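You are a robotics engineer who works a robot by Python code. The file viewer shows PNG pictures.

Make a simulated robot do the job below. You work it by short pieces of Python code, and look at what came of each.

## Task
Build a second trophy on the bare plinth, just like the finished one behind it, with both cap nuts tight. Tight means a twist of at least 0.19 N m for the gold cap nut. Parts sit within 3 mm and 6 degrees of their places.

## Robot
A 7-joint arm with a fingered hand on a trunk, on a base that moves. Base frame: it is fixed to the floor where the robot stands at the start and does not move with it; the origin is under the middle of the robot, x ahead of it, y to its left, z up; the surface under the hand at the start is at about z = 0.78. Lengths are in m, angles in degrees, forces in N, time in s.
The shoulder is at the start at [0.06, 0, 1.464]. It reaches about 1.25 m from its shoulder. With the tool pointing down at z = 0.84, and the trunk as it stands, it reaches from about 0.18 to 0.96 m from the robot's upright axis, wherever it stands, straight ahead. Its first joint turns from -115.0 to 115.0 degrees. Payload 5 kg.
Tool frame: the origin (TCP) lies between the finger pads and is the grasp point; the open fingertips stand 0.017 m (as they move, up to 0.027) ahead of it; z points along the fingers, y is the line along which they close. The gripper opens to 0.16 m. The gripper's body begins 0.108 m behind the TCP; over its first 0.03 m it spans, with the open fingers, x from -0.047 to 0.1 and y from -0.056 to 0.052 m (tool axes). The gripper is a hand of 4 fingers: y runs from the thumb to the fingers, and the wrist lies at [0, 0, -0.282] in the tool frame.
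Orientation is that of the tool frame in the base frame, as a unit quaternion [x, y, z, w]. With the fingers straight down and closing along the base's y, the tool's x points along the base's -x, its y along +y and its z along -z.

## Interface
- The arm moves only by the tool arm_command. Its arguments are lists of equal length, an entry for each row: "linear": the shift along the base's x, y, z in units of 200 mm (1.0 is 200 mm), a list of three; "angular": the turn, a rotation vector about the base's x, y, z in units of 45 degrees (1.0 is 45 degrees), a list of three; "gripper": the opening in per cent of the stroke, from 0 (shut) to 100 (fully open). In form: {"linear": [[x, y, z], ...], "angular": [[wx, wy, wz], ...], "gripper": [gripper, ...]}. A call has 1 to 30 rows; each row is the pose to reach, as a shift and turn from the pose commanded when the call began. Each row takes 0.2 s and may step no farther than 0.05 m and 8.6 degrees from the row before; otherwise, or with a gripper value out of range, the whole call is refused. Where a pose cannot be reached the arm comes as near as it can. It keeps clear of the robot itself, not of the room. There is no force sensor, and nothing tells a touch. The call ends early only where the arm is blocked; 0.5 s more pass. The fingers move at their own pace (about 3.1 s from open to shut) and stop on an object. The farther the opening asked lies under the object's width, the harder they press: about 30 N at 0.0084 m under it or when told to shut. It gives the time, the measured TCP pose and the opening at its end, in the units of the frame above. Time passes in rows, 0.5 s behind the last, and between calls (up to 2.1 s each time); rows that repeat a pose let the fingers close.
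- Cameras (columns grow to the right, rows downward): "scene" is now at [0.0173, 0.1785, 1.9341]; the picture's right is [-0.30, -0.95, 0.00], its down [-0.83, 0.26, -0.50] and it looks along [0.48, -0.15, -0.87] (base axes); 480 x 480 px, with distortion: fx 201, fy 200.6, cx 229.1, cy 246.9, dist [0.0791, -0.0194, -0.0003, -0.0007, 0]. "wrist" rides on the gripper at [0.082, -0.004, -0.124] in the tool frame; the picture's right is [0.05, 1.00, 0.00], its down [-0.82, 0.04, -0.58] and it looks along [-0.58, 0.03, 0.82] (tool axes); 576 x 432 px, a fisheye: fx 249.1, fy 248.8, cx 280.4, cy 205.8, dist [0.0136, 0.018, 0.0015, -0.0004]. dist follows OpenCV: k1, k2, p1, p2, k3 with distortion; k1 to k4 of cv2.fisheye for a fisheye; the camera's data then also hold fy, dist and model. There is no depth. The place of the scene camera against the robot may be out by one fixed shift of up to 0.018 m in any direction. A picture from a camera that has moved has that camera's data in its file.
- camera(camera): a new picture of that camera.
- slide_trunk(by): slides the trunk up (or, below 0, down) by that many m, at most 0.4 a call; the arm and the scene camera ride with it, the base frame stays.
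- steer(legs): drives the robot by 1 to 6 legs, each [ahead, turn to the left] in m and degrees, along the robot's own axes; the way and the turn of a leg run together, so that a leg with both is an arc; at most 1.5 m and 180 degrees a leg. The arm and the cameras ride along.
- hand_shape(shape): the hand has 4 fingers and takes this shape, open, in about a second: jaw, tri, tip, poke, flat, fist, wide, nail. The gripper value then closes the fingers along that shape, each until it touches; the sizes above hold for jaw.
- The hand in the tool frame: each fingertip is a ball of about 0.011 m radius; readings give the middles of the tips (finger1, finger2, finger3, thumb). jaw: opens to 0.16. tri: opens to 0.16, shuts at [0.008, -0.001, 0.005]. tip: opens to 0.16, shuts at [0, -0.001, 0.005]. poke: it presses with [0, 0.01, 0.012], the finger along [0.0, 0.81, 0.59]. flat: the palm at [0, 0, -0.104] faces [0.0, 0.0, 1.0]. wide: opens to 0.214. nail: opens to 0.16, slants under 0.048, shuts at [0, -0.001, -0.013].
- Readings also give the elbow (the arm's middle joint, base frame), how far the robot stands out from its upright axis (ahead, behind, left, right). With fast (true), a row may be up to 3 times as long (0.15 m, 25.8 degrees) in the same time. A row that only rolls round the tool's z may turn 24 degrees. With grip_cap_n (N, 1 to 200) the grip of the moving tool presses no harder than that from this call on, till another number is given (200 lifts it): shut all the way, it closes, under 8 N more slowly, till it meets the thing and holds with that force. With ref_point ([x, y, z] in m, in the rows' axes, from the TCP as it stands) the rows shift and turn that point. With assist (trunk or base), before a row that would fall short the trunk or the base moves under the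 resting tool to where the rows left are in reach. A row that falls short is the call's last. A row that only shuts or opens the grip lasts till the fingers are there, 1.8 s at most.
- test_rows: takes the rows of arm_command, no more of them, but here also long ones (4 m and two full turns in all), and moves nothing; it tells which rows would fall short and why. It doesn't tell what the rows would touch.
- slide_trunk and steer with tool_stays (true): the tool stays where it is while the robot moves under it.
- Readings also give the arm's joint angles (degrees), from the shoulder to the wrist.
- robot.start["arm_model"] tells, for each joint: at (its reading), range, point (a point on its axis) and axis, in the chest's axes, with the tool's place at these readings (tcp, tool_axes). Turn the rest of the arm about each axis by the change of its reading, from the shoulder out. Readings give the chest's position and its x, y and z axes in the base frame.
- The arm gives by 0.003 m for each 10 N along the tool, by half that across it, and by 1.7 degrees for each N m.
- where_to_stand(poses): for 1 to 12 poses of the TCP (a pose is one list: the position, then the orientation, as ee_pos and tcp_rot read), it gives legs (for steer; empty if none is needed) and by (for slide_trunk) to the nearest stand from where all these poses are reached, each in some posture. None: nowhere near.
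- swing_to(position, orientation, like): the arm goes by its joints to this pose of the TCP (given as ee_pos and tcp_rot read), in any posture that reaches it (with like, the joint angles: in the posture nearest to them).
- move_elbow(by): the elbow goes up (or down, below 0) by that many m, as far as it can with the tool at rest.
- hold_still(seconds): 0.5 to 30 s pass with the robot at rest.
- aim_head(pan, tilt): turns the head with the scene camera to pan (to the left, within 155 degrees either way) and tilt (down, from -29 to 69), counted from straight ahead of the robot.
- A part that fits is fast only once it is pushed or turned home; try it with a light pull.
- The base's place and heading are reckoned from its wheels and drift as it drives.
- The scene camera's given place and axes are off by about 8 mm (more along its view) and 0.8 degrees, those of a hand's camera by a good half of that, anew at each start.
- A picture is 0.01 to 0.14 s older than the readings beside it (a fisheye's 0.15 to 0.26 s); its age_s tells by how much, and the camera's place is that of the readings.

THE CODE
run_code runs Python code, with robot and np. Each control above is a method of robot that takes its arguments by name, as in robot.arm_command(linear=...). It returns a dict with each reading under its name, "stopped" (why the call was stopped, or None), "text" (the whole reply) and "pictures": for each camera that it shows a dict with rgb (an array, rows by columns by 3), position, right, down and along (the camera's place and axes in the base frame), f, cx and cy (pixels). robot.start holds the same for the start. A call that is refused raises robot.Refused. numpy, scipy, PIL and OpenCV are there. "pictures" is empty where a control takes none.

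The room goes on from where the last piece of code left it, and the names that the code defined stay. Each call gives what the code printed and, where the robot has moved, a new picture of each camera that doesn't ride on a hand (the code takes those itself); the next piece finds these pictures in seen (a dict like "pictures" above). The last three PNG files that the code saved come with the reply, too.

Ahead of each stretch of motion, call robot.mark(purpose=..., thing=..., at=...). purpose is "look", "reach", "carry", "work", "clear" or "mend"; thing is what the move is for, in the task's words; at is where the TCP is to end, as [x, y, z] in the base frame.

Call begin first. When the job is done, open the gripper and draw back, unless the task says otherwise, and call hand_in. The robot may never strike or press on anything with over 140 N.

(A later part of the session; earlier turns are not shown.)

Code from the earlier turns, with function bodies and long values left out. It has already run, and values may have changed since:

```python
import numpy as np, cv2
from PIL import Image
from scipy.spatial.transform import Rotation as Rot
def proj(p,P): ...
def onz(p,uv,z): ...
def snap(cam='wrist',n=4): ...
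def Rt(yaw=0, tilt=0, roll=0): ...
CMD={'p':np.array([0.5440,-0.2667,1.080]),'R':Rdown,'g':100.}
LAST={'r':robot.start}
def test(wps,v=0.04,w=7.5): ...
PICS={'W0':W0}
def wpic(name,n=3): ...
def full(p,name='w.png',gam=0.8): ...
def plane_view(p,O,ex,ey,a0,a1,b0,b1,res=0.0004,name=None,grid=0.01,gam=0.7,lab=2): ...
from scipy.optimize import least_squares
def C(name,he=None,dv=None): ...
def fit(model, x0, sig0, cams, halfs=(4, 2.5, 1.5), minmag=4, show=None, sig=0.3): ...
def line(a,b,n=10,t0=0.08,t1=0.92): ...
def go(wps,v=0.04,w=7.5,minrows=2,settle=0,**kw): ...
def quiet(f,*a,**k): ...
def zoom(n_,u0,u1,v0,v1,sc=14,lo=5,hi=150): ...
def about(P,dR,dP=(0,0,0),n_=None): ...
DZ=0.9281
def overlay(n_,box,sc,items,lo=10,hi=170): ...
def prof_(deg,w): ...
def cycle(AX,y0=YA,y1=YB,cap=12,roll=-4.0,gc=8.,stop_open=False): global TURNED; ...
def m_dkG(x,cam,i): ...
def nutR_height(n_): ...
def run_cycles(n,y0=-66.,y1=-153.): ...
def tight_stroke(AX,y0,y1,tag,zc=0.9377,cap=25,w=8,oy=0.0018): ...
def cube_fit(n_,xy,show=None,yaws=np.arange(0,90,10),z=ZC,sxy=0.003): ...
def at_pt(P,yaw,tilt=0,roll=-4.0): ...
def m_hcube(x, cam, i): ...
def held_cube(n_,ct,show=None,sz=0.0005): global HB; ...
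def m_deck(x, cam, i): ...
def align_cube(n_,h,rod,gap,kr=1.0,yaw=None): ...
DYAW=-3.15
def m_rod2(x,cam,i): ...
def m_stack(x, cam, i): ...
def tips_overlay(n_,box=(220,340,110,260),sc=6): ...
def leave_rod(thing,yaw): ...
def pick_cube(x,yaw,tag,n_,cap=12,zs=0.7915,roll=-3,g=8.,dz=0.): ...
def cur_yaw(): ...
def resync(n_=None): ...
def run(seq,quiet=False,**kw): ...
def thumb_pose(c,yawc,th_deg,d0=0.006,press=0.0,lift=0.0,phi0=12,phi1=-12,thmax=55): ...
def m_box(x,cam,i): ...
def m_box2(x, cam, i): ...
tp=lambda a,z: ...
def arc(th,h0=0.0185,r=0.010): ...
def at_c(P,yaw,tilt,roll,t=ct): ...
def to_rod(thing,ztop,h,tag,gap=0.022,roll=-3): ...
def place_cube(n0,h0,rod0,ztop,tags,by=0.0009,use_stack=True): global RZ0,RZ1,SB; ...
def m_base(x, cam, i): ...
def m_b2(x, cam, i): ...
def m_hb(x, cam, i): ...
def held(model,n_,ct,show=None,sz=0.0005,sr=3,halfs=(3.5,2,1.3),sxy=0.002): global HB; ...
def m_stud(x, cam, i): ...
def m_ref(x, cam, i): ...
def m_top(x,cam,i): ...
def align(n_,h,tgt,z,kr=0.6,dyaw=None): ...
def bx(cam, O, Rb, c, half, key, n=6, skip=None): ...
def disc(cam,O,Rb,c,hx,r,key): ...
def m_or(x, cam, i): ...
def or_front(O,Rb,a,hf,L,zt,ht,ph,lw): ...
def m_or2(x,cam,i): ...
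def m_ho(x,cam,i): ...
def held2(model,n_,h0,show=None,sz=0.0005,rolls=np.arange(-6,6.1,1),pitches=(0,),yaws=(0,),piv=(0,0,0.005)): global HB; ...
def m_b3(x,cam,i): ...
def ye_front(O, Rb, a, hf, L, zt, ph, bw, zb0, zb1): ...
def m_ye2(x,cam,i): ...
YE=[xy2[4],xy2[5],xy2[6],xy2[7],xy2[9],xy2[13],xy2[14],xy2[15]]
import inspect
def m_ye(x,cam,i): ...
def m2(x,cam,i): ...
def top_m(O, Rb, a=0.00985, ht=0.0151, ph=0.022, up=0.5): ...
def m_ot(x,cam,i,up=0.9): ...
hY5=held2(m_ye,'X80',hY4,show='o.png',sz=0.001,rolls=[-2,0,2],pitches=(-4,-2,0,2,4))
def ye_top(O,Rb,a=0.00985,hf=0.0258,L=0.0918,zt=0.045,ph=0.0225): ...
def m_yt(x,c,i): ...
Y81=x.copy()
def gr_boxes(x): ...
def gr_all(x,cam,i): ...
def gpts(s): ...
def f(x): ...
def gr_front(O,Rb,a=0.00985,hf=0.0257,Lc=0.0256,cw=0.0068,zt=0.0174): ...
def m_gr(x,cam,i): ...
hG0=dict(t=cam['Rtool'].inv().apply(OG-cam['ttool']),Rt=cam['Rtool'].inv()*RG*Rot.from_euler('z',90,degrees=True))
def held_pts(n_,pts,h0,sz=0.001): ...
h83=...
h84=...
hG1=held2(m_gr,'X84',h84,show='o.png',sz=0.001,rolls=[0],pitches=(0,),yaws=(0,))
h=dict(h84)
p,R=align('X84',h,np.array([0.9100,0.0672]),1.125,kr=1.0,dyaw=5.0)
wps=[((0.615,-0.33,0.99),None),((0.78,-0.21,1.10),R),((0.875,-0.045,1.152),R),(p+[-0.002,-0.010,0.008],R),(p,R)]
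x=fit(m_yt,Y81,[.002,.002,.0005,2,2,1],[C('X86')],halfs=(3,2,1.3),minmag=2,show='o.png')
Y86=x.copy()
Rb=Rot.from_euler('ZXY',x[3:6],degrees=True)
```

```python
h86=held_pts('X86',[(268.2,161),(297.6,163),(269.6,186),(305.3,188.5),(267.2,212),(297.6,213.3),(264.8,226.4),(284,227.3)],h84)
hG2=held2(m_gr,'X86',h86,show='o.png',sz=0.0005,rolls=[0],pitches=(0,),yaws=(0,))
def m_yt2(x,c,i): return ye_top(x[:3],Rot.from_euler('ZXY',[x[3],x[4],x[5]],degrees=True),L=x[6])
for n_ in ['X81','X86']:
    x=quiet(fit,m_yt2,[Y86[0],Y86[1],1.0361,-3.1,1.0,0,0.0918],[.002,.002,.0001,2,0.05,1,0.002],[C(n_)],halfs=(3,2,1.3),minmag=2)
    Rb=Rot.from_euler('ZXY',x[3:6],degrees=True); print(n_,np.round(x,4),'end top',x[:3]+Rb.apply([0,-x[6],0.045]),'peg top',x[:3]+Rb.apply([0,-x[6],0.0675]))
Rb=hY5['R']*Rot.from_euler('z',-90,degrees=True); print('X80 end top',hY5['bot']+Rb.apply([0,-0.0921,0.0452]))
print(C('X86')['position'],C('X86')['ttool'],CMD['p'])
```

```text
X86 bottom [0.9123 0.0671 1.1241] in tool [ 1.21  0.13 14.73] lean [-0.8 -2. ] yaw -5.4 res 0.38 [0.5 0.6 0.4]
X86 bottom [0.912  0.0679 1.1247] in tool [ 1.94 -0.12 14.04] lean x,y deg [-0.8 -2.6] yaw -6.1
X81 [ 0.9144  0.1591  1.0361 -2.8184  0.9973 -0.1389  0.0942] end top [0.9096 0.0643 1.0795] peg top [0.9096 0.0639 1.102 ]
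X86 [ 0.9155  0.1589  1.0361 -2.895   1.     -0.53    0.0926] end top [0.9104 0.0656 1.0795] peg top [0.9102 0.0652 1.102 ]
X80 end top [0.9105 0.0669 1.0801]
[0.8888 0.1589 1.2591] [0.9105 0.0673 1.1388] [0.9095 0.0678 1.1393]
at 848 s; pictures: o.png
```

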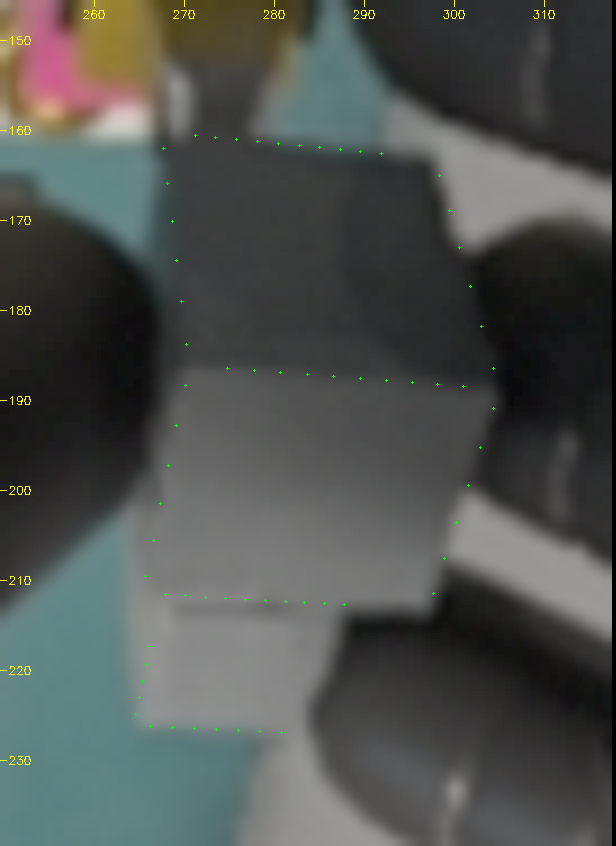

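```python
bot=np.array([0.9122,0.0675,1.1244])
dR=Rot.from_rotvec(np.radians([-1.7,0.5,3.1]))
p,R=about(bot,dR,np.array([0.9102,0.0652,1.1068])-bot,'X86')
robot.mark(purpose='carry',thing='grey gripper piece',at=p.tolist())
go([(p,R)],v=0.009)
print(LAST['r']['fingertips'])
wpic('X87',3)
hG3=held2(m_gr,'X87',dict(t=(h86['t']+hG2['t'])/2,Rt=h86['Rt']),show='o.png',sz=0.0005,rolls=[-1,0,1],pitches=(-2,0,2),yaws=(-2,0,2))
def ye_end(O,Rb,a=0.00985,hf=0.0258,L=0.0926,zt=0.045):
    P=lambda x,y,z:O+Rb.apply([x,y,z]); q=0.005
    out=[line(P(-a,a,hf),P(a,a,hf),10,.12,.88)]
    for s in (1,-1):
        out+=[line(P(s*a,a,hf),P(s*a,-a,hf),6,.1,.95),line(P(s*a,-a,hf),P(s*0.0075,-a,hf),2,.3,.6),line(P(s*YE[5],-a,YE[6]),P(s*YE[5],-L+a,YE[7]),14,.1,.9)]
    out+=[line(P(-q,-L+q,zt),P(q,-L+q,zt),5,.2,.8),line(P(-a,-L+a,zt),P(-0.002,-L+a,zt),4,.2,.8)]
    return out
x=quiet(fit,lambda x,c,i:ye_end(x[:3],Rot.from_euler('ZXY',x[3:6],degrees=True)),[0.9155,0.1589,1.0361,-2.9,1.0,-0.3],[.002,.002,.0001,1,0.05,0.5],[C('X87')],halfs=(3,2,1.3),minmag=2)
Rb=Rot.from_euler('ZXY',x[3:6],degrees=True); E87=x[:3]+Rb.apply([0,-0.0926,0.045]); print(np.round(x,4),'end top',E87,'peg top',x[:3]+Rb.apply([0,-0.0926,0.0675]))
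P=np.vstack([a for a,b in top_m(E87,Rb,up=0.5)[0:1]+top_m(E87,Rb,up=0.5)[2:]])
Image.fromarray(np.hstack([zoom('X87',250,315,125,235,8,5,170),overlay('X87',(250,315,125,235),8,[(P,(0,255,0))],5,170)])).save('o2.png')
```

```text
t 849.3 pos [0.909, 0.0646, 1.1218] err mm [ 1.4 -1.2  0.1] rot err [-0.02 -0.   -0.03] open 0.0149 stopped None q [-2.0, 57.2, 8.4, 73.5, -20.3, 45.4, 15.7]
[[0.0304, 0.0126, 0.0046], [0.0, 0.0192, 0.0072], [-0.0303, 0.0142, 0.005], [0.0007, -0.0185, 0.0029]]
X87 bottom [0.9095 0.0654 1.1078] in tool [ 2.24 -0.15 13.67] lean x,y deg [-0.3 -1.1] yaw -2.6
[ 0.9156  0.1585  1.0361 -2.627   0.9938 -0.3389] end top [0.9111 0.0652 1.0795] peg top [0.9109 0.0648 1.102 ]
at 849 s; pictures: scene, o.png, o2.png
```

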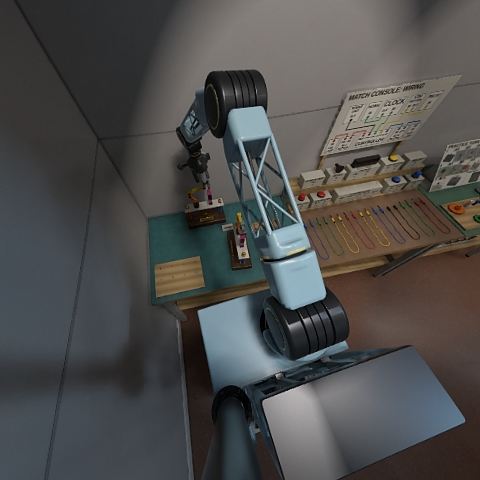

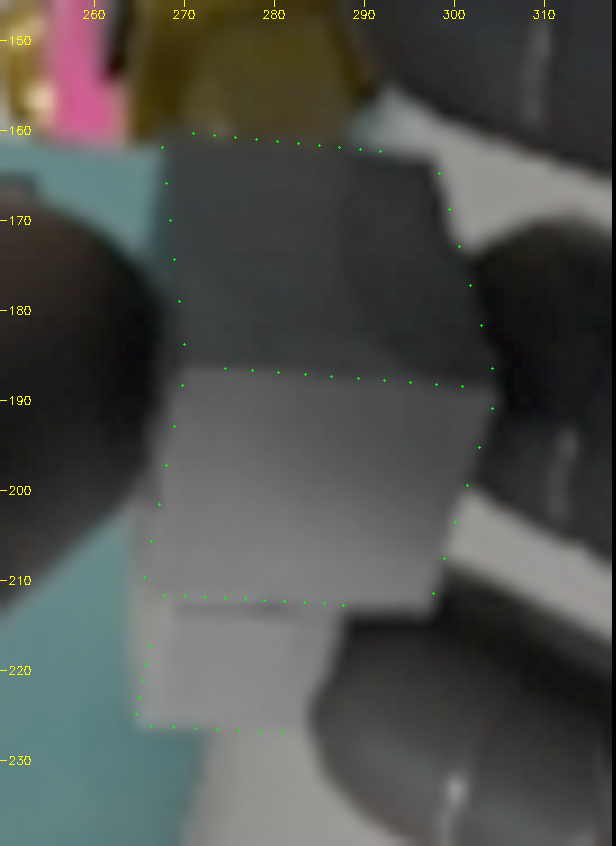

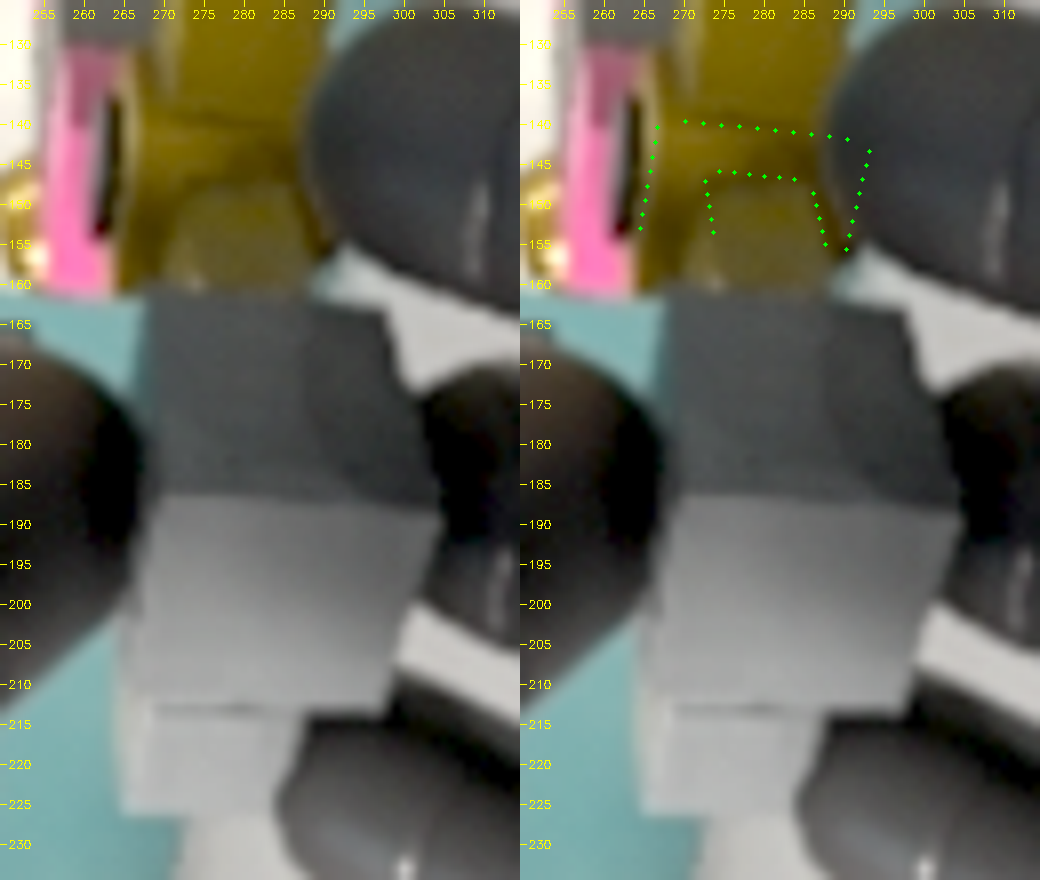

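```python
p0=CMD['p']+[0.0008,-0.0002,-0.002]
p=p0+[0,0.0002,-0.0135]
robot.mark(purpose='carry',thing='grey gripper piece',at=p.tolist())
go([(p0,None),(p,None)],v=[0.002,0.004])
print(LAST['r']['fingertips'])
wpic('X88',3)
hG4=held2(m_gr,'X88',hG3,show='o.png',sz=0.0005,rolls=[-1,0,1],pitches=(-4,-2,0,2,4),yaws=(-2,0,2))
x=quiet(fit,lambda x,c,i:ye_end(x[:3],Rot.from_euler('ZXY',x[3:6],degrees=True)),[0.9155,0.1589,1.0361,-2.9,1.0,-0.3],[.002,.002,.0001,1,0.05,0.5],[C('X88')],halfs=(3,2,1.3),minmag=2)
Rb=Rot.from_euler('ZXY',x[3:6],degrees=True); E88=x[:3]+Rb.apply([0,-0.0926,0.045]); print(np.round(x,4),'end top',E88)
P=np.vstack([a for a,b in top_m(E88,Rb,up=0.2)[0:1]+top_m(E88,Rb,up=0.2)[2:]])
Image.fromarray(np.hstack([zoom('X87',250,315,125,235,8,5,170),overlay('X88',(250,315,125,235),8,[(P,(0,255,0))],5,170)])).save('o2.png')
```

```text
t 850.9 pos [0.9075, 0.0657, 1.1064] err mm [-0.9 -0.1  0.2] rot err [-0.01 -0.   -0.11] open 0.0149 stopped None q [-2.2, 58.3, 8.1, 73.4, -20.5, 44.3, 15.9]
[[0.0304, 0.0126, 0.0046], [0.0, 0.0192, 0.0072], [-0.0303, 0.0142, 0.005], [0.0007, -0.0185, 0.0029]]
X88 bottom [0.9087 0.0666 1.0932] in tool [ 2.94 -0.25 12.72] lean x,y deg [-0.9 -1.4] yaw -2.3
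[ 0.914   0.1588  1.0361 -2.6335  0.9956 -0.3917] end top [0.9094 0.0655 1.0795]
at 851 s; pictures: scene, o.png, o2.png
```

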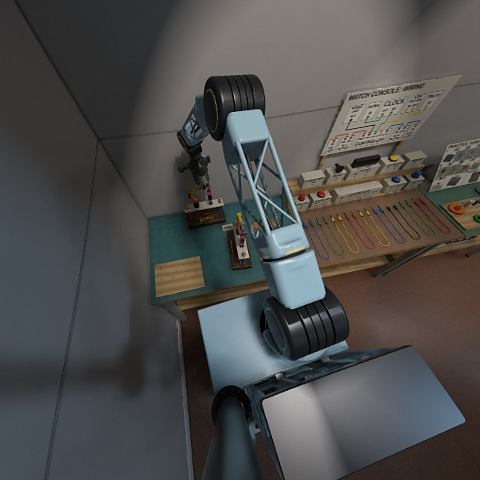

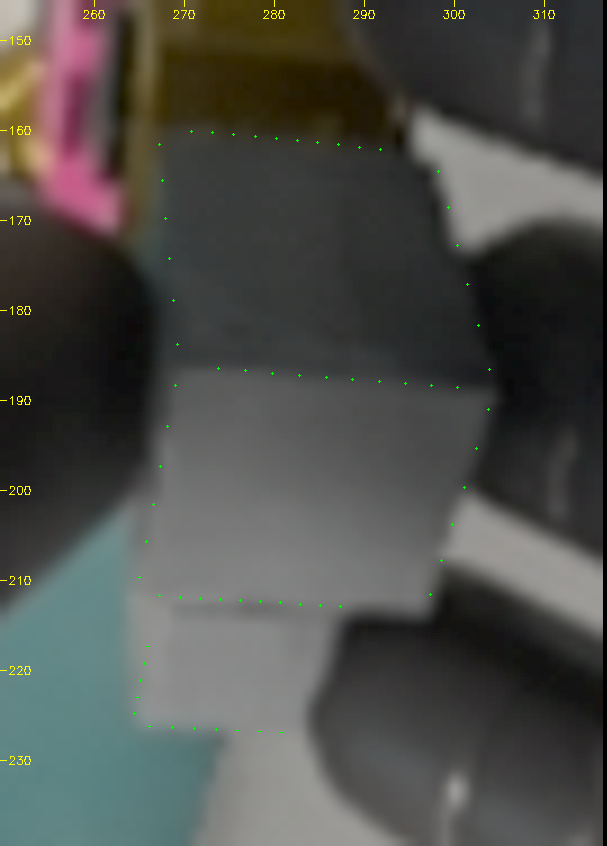

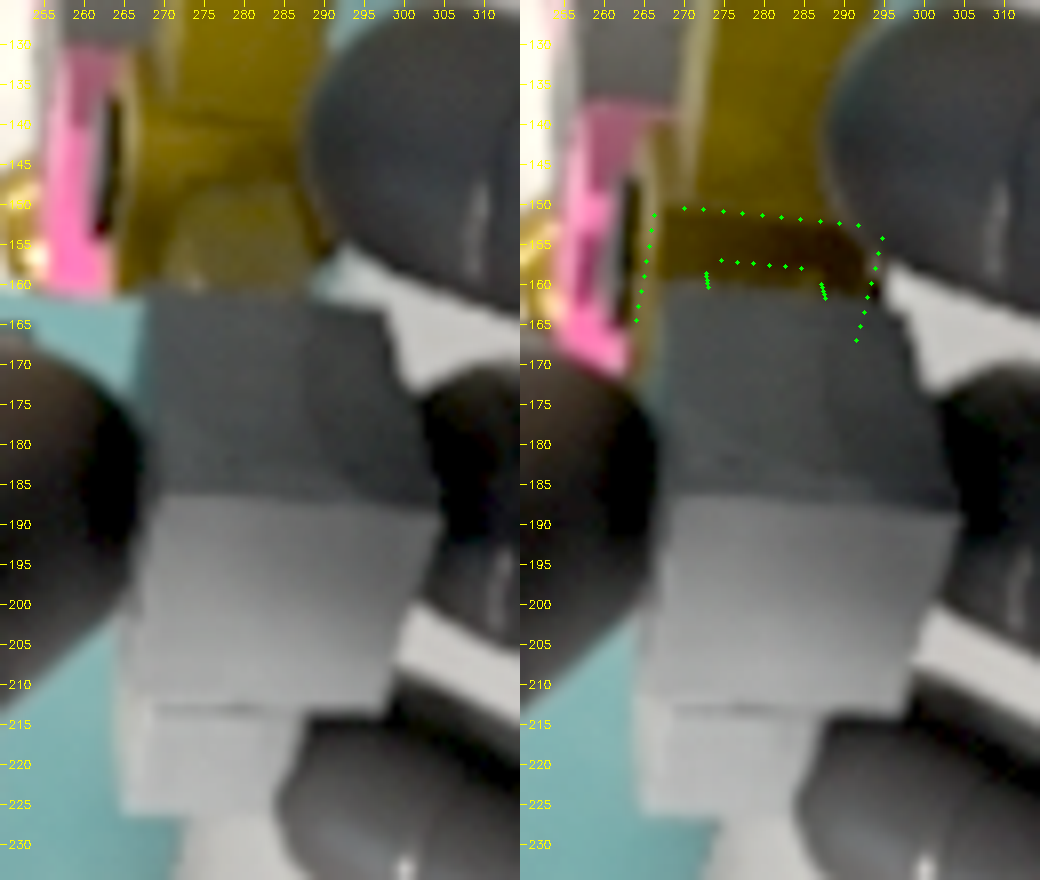

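```python
p=CMD['p']+[0.0002,0.0002,-0.0143]
robot.mark(purpose='work',thing='grey gripper piece',at=p.tolist())
go([(p,None)],v=0.004)
print(LAST['r']['fingertips'])
wpic('X89',3)
hG5=held2(m_gr,'X89',hG3,show='o.png',sz=0.0005,rolls=[-1,0,1],pitches=(-4,-2,0,2,4),yaws=(-2,0,2))
x=quiet(fit,lambda x,c,i:ye_end(x[:3],Rot.from_euler('ZXY',x[3:6],degrees=True))[:-2],[0.9150,0.1589,1.0361,-2.9,1.0,-0.3],[.002,.002,.0001,1,0.05,0.5],[C('X89')],halfs=(3,2,1.3),minmag=2)
Rb=Rot.from_euler('ZXY',x[3:6],degrees=True); E89=x[:3]+Rb.apply([0,-0.0926,0.045]); print(np.round(x,4),'end top',E89)
Image.fromarray(np.hstack([zoom('X88',250,315,125,235,8,5,130),zoom('X89',250,315,125,235,8,5,130)])).save('o2.png')
```

```text
t 852.3 pos [0.9087, 0.0648, 1.0934] err mm [ 0.1 -1.2  1.5] rot err [-0.17 -0.01 -0.12] open 0.0147 stopped None q [-1.7, 59.4, 8.9, 72.8, -21.8, 44.1, 16.9]
[[0.0304, 0.0126, 0.0046], [0.0, 0.0192, 0.0072], [-0.0303, 0.0142, 0.005], [0.0007, -0.0185, 0.0029]]
X89 bottom [0.9099 0.0656 1.08  ] in tool [ 2.07 -0.19 13.22] lean x,y deg [-0.4 -0.7] yaw -2.8
[ 0.9143  0.1584  1.0361 -2.4352  0.9998 -0.4121] end top [0.91   0.0651 1.0795]
at 852 s; pictures: scene, o.png, o2.png
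```

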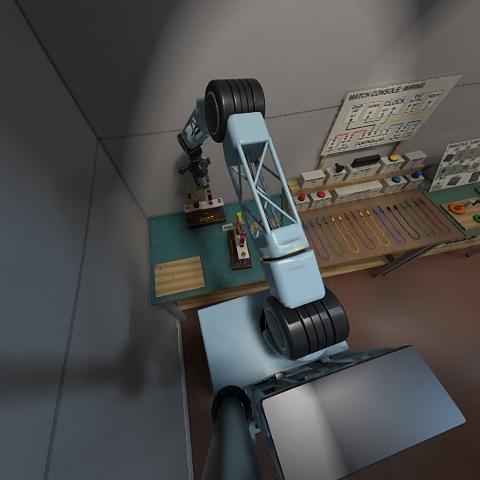

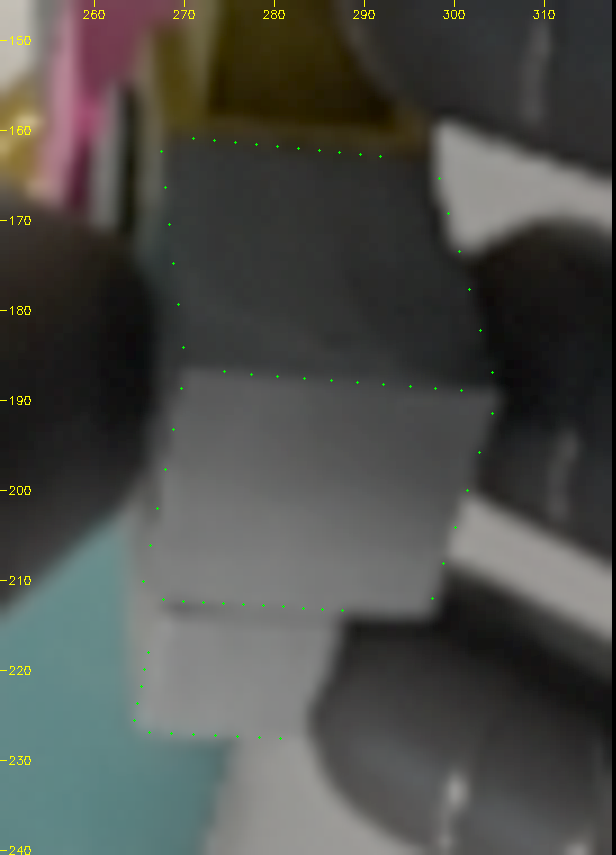

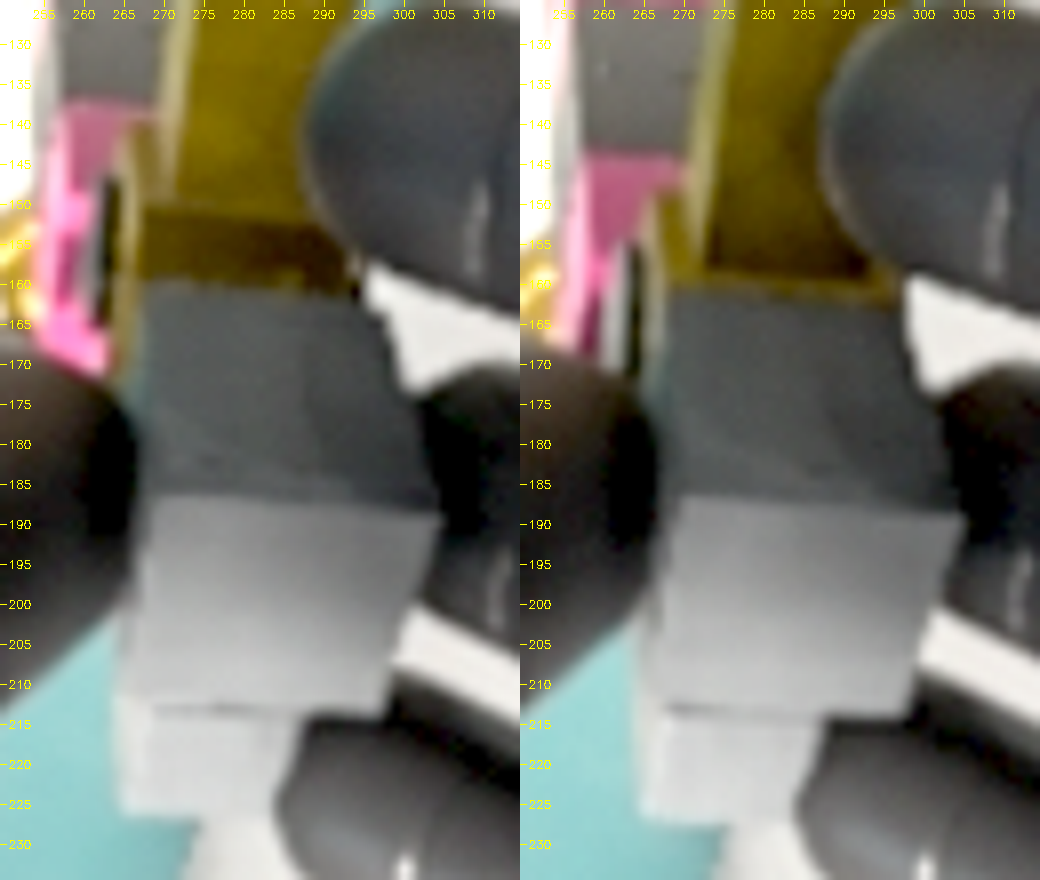

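```python
p1=CMD['p']+[0,0,0.001]
pe=np.array([0.765,0.13,1.12])
wps=[(p1+[0,0,0.042],None,22),((0.86,0.082,1.16),Rt(-68,8,-2),28),(pe,Rt(-3,24,0),100)]
test(wps,v=[0.02,0.03,0.03])
robot.mark(purpose='clear',thing='grey gripper piece',at=pe.tolist())
run([(p1,CMD['R'],16.),(p1,CMD['R'],22.),(p1,CMD['R'],22.)],quiet=True)
go(wps,v=[0.018,0.03,0.03])
wpic('X90',5); full(PICS['X90'])
```

```text
16 every row is in reach
fingertips at the last pose, as now bent (base frame): [[0.74, 0.144, 1.105], [0.769, 0.148, 1.114], [0.795, 0.142, 1.127], [0.765, 0.111, 1.118]]
t 857.9 pos [0.7632, 0.1295, 1.119] err mm [-1.8 -0.5 -1. ] rot err [-0.05  0.1  -0.06] open 0.0974 stopped None q [-13.6, 41.6, -0.8, 112.2, -61.4, 6.7, -13.8]
at 859 s; pictures: scene, w.png
```

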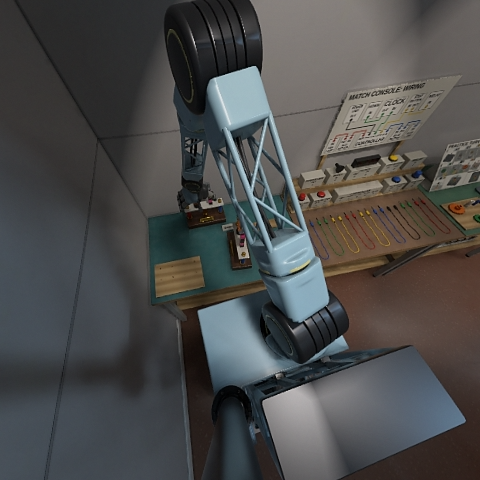

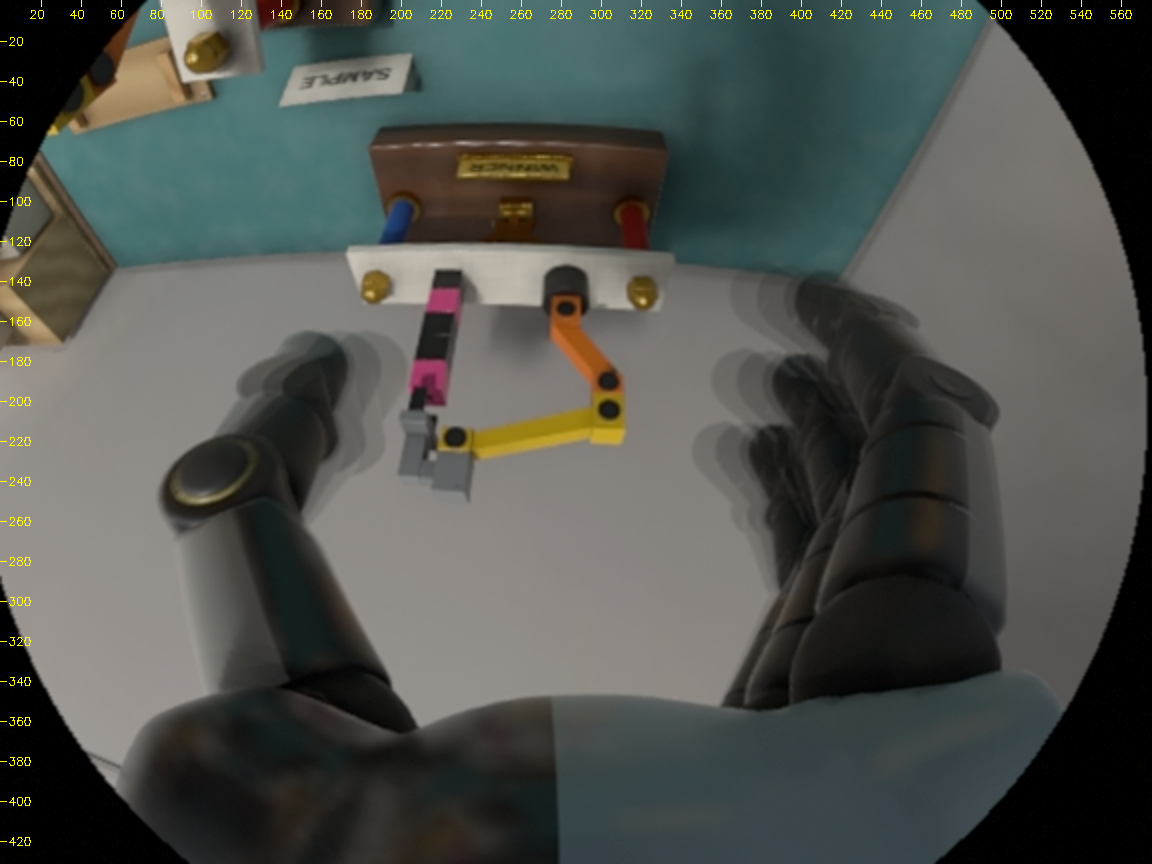

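```python
wpic('X91',5)
im=PICS['X91']['rgb'][50:262,160:350][::-1,::-1]
im=(np.clip(im/190.,0,1)**0.75*255).astype(np.uint8)
Image.fromarray(cv2.resize(im,None,fx=5,fy=5,interpolation=cv2.INTER_CUBIC)).save('o.png')
# stored pictures that see the sample's figure well
S=np.array([0.60,-0.03,1.0]); L=[]
for n_,p_ in PICS.items():
    if p_.get('model')!='fisheye': continue
    try: c=C(n_)
    except Exception: continue
    uv=proj(c,S[None])[0]; d=S-c['position']
    if 60<uv[0]<520 and 30<uv[1]<300: L.append((n_,np.round(uv).tolist(),np.round(c['position'],2).tolist(),round(float(np.linalg.norm(d)),2)))
print(len(L)); 
for l in sorted(L,key=lambda l:l[3])[:45]: print(l)
```

```text
10
('W2', [279.0, 222.0], [0.62, 0.24, 1.03], 0.27)
('X54', [488.0, 96.0], [0.85, -0.07, 1.23], 0.34)
('W0', [465.0, 203.0], [0.46, -0.27, 1.21], 0.35)
('W1', [284.0, 115.0], [0.57, 0.06, 1.34], 0.35)
('X80', [68.0, 238.0], [0.9, 0.23, 1.17], 0.43)
('X77', [75.0, 223.0], [0.9, 0.23, 1.2], 0.44)
('X78', [75.0, 223.0], [0.9, 0.23, 1.2], 0.44)
('X79', [71.0, 231.0], [0.9, 0.23, 1.18], 0.44)
('X81', [77.0, 195.0], [0.9, 0.17, 1.26], 0.44)
('X76', [79.0, 214.0], [0.91, 0.23, 1.21], 0.45)
at 859 s; pictures: o.png
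```

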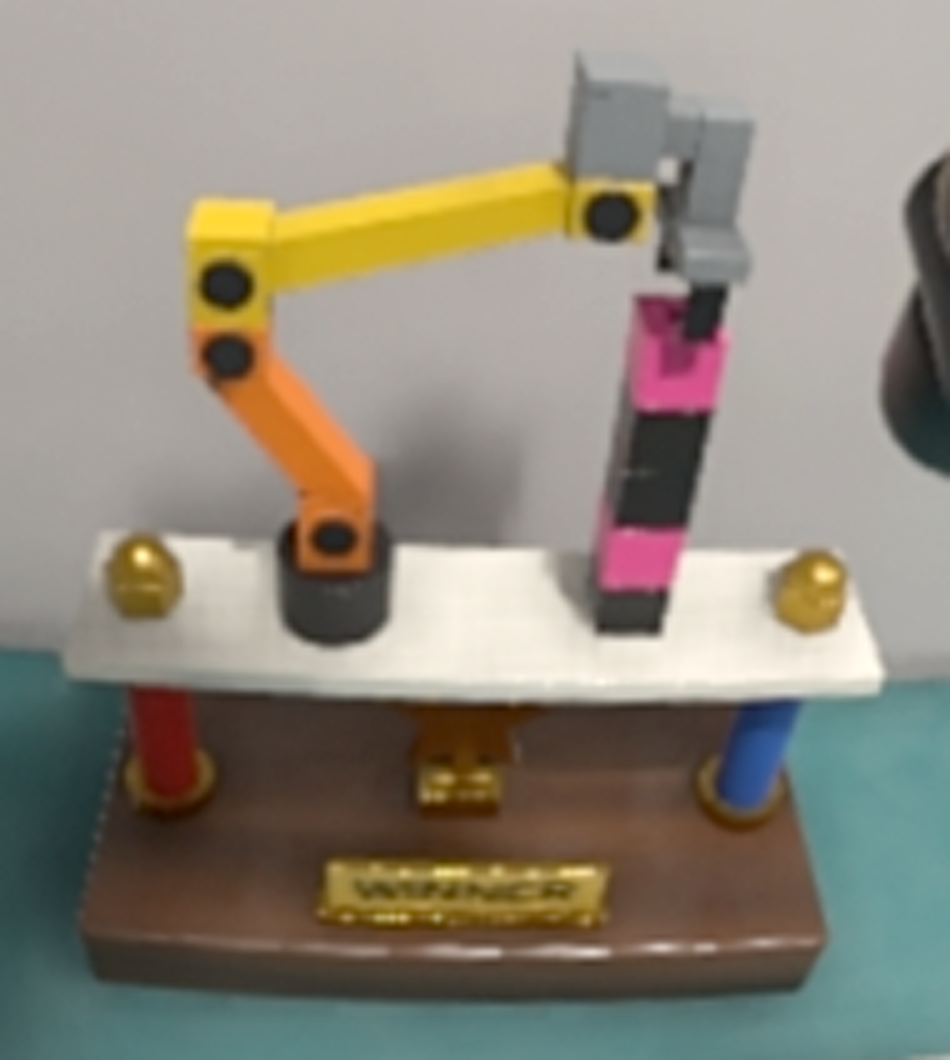

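```python
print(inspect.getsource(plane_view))
im=PICS['W2']['rgb'][40:335,150:420][::-1,::-1]
im=(np.clip(im/190.,0,1)**0.75*255).astype(np.uint8)
Image.fromarray(cv2.resize(im,None,fx=3.6,fy=3.6,interpolation=cv2.INTER_CUBIC)).save('o.png')
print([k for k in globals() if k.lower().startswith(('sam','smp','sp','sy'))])
print(C('W2')['position'],C('X91')['position'])
```

```text
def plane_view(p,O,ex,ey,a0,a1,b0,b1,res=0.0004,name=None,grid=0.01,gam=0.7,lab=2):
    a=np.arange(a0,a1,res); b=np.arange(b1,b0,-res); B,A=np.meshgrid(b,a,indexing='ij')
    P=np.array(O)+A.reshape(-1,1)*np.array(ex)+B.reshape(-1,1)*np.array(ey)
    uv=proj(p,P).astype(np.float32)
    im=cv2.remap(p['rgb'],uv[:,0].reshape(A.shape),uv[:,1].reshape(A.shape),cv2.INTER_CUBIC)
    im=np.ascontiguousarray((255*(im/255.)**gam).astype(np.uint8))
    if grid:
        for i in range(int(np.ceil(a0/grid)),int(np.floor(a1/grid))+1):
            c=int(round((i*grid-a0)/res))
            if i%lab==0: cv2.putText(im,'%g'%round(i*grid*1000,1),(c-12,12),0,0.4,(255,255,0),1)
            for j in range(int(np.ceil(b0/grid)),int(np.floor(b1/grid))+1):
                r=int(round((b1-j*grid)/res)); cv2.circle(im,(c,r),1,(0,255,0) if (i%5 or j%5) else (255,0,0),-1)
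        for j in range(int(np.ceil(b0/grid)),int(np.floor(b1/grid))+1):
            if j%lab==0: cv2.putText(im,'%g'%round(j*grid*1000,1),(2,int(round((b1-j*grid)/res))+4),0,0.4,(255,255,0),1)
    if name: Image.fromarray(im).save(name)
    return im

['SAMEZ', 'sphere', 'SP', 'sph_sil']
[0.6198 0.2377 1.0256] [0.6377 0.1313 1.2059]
at 859 s; pictures: o.png
```

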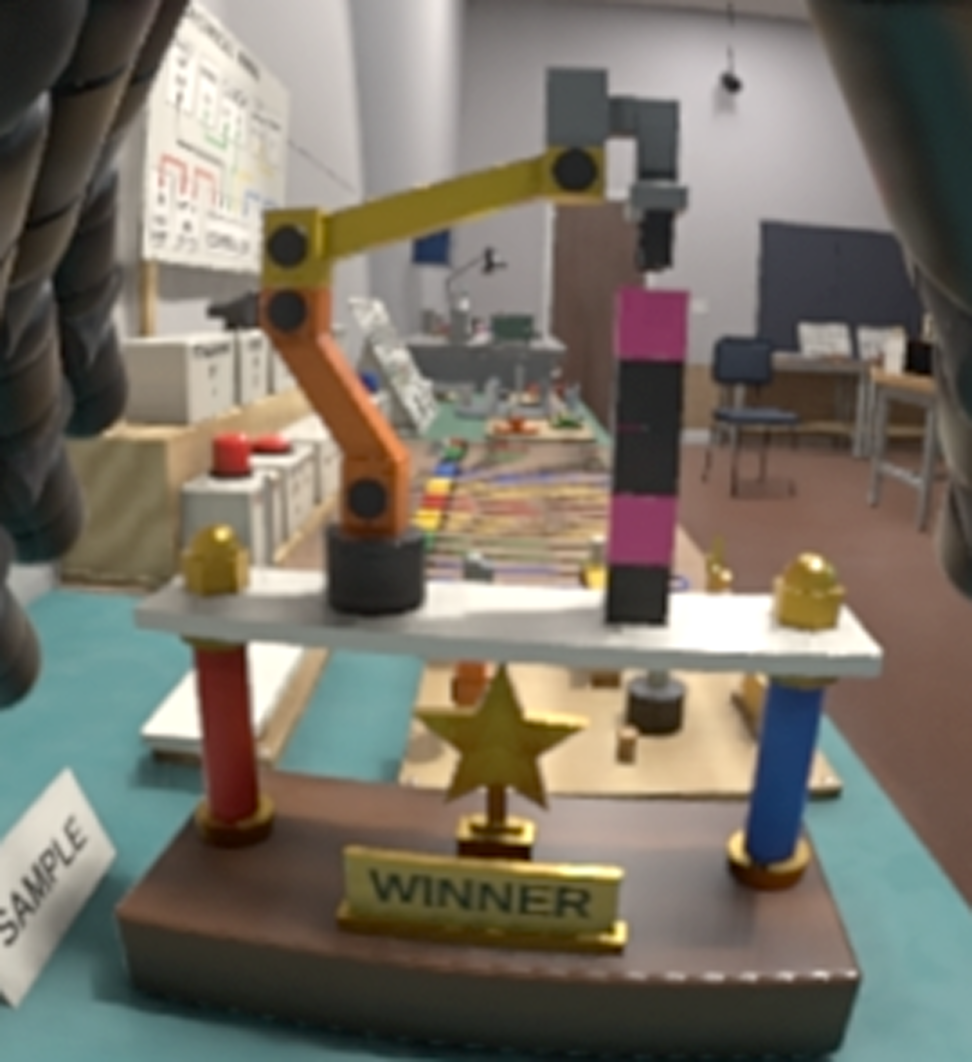

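```python
Rd=Rot.from_euler('z',DYAW,degrees=True); ex=Rd.apply([0,-1,0]); nx=Rd.apply([-1,0,0])
B0=np.array([0.9145,0.1305,DZ])
a=plane_view(C('X91'),B0+nx*0.0100,ex,[0,0,1],-0.075,0.135,-0.015,0.19,res=0.0003,gam=0.8)
# sample: axis of its round base and line of its deck from the stored views
cs=C('W2')
def w2(px,py): return np.array([419.5-(px+0.5)/3.6,334.5-(py+0.5)/3.6])
dk=onz(cs,np.array([w2(137,615),w2(882,652)]),DZ); print('sample deck front corners',dk,np.linalg.norm(dk[1]-dk[0]))
e=(dk[1]-dk[0])/np.linalg.norm(dk[1]-dk[0]); ns=np.cross(e,[0,0,1]); ns*=np.sign(ns@(cs['position']-dk[0]))
c0=onz(cs,np.array([w2(610,620),w2(667,623)]),DZ).mean(0); print('cube front bottom',c0)
cm=C('X91')
def x91(px,py): return np.array([349.5-(px+0.5)/5,261.5-(py+0.5)/5])
c1=onz(cm,np.array([x91(597,630),x91(663,632)]),DZ).mean(0); print('mine',c1)
dm=onz(cm,np.array([x91(63,662),x91(882,678)]),DZ); print('my deck corners',dm,np.linalg.norm(dm[1]-dm[0]))
em=(dm[1]-dm[0])/np.linalg.norm(dm[1]-dm[0])
a=plane_view(cm,c1,em,[0,0,1],-0.165,0.06,-0.015,0.19,res=0.0003,gam=0.8)
b=plane_view(cs,c0,e,[0,0,1],-0.165,0.06,-0.015,0.19,res=0.0003,gam=0.8)
Image.fromarray(np.hstack([a,b])).save('o.png')
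```

```text
sample deck front corners [[ 0.719  -0.0354  0.9281]
 [ 0.4807 -0.0021  0.9281]] 0.24056827448520177
cube front bottom [ 0.5528 -0.0377  0.9281]
mine [0.8991 0.0393 0.9281]
my deck corners [[ 0.8853  0.211   0.9281]
 [ 0.8734 -0.0368  0.9281]] 0.24809394005853025
at 859 s; pictures: o.png
```

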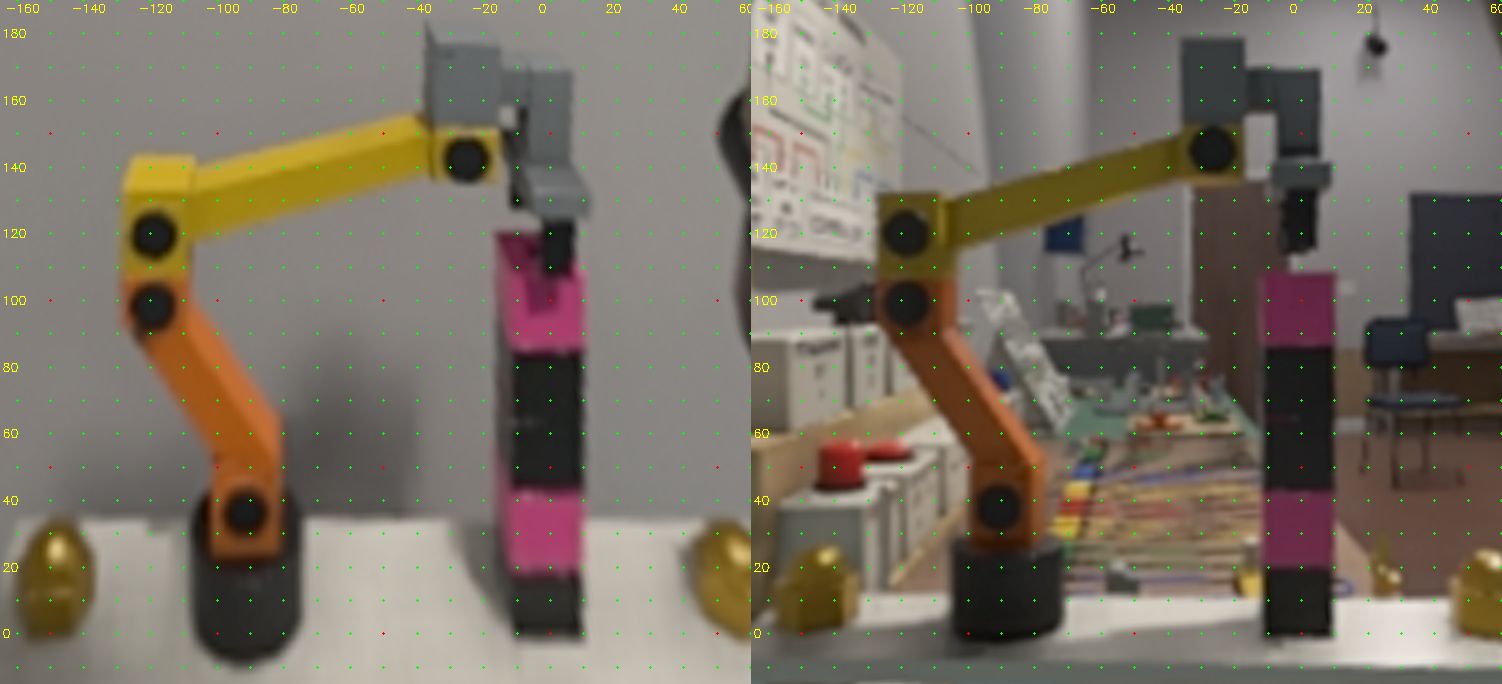

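```python
s0=robot.start['pictures']['scene']; s1=snap('scene',5)
print(s0['position'],s1['position'],s0['along'],s1['along'])
def big(p,box=(140,345,175,310),sc=5):
    u0,u1,v0,v1=box; im=p['rgb'][v0:v1,u0:u1]; im=(np.clip(im/220.,0,1)**0.75*255).astype(np.uint8); return cv2.resize(im,None,fx=sc,fy=sc,interpolation=cv2.INTER_CUBIC)
Image.fromarray(np.vstack([big(s0),big(s1)])).save('o.png')
ims=[plane_view(C(n_),[0,0,0.79],[0,-1,0],[1,0,0],-0.12,0.16,0.62,0.86,res=0.0006,grid=0.02,lab=2) for n_ in ['W1','X91']]
Image.fromarray(np.hstack(ims)).save('o2.png')
r=robot.camera(camera='wrist'); print(r['text'][:600])
```

```text
[0.0173 0.1785 1.9341] [0.0173 0.1788 1.8971] [ 0.4767 -0.1517 -0.8659] [ 0.4766 -0.1518 -0.8659]
taken
at 859 s; pictures: o.png, o2.png
```

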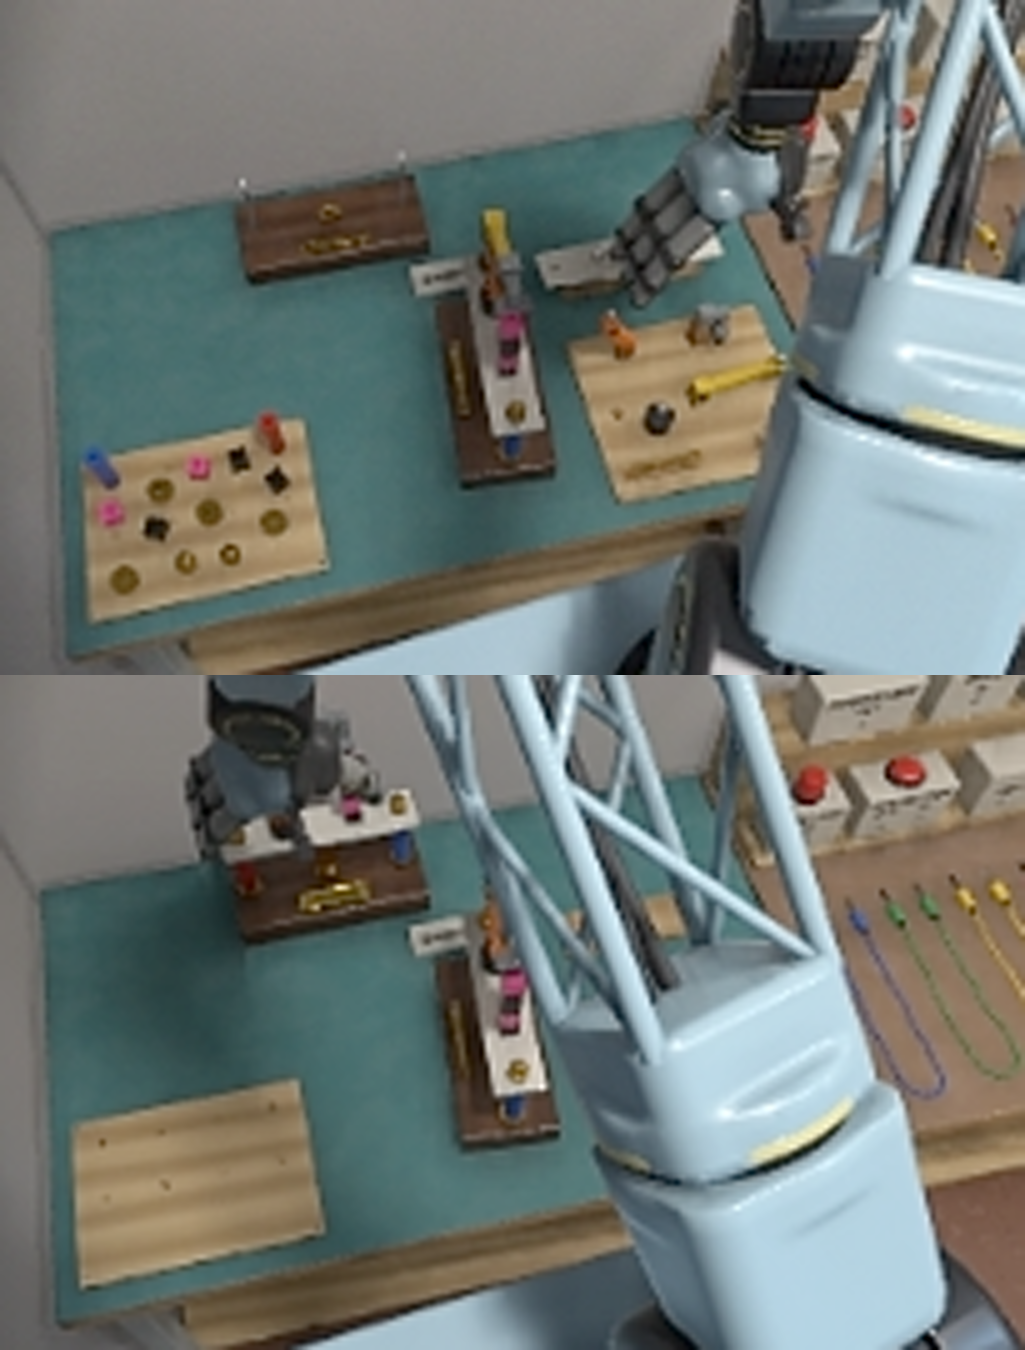

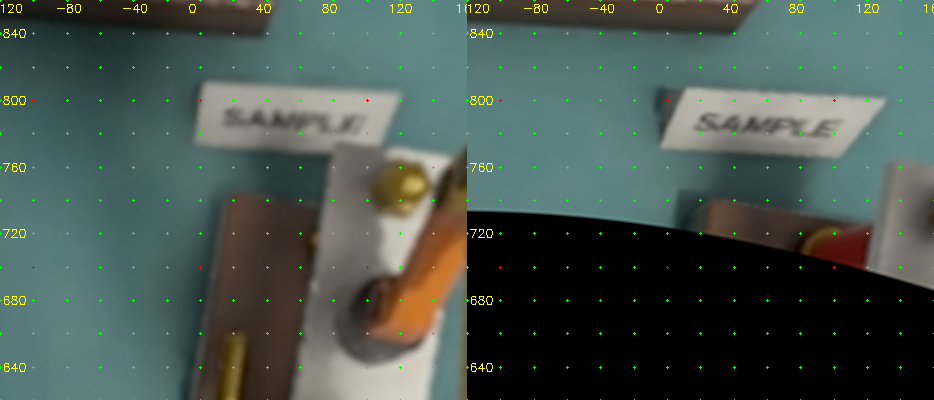

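Request:
hand_in()

```text
Handed in.
```

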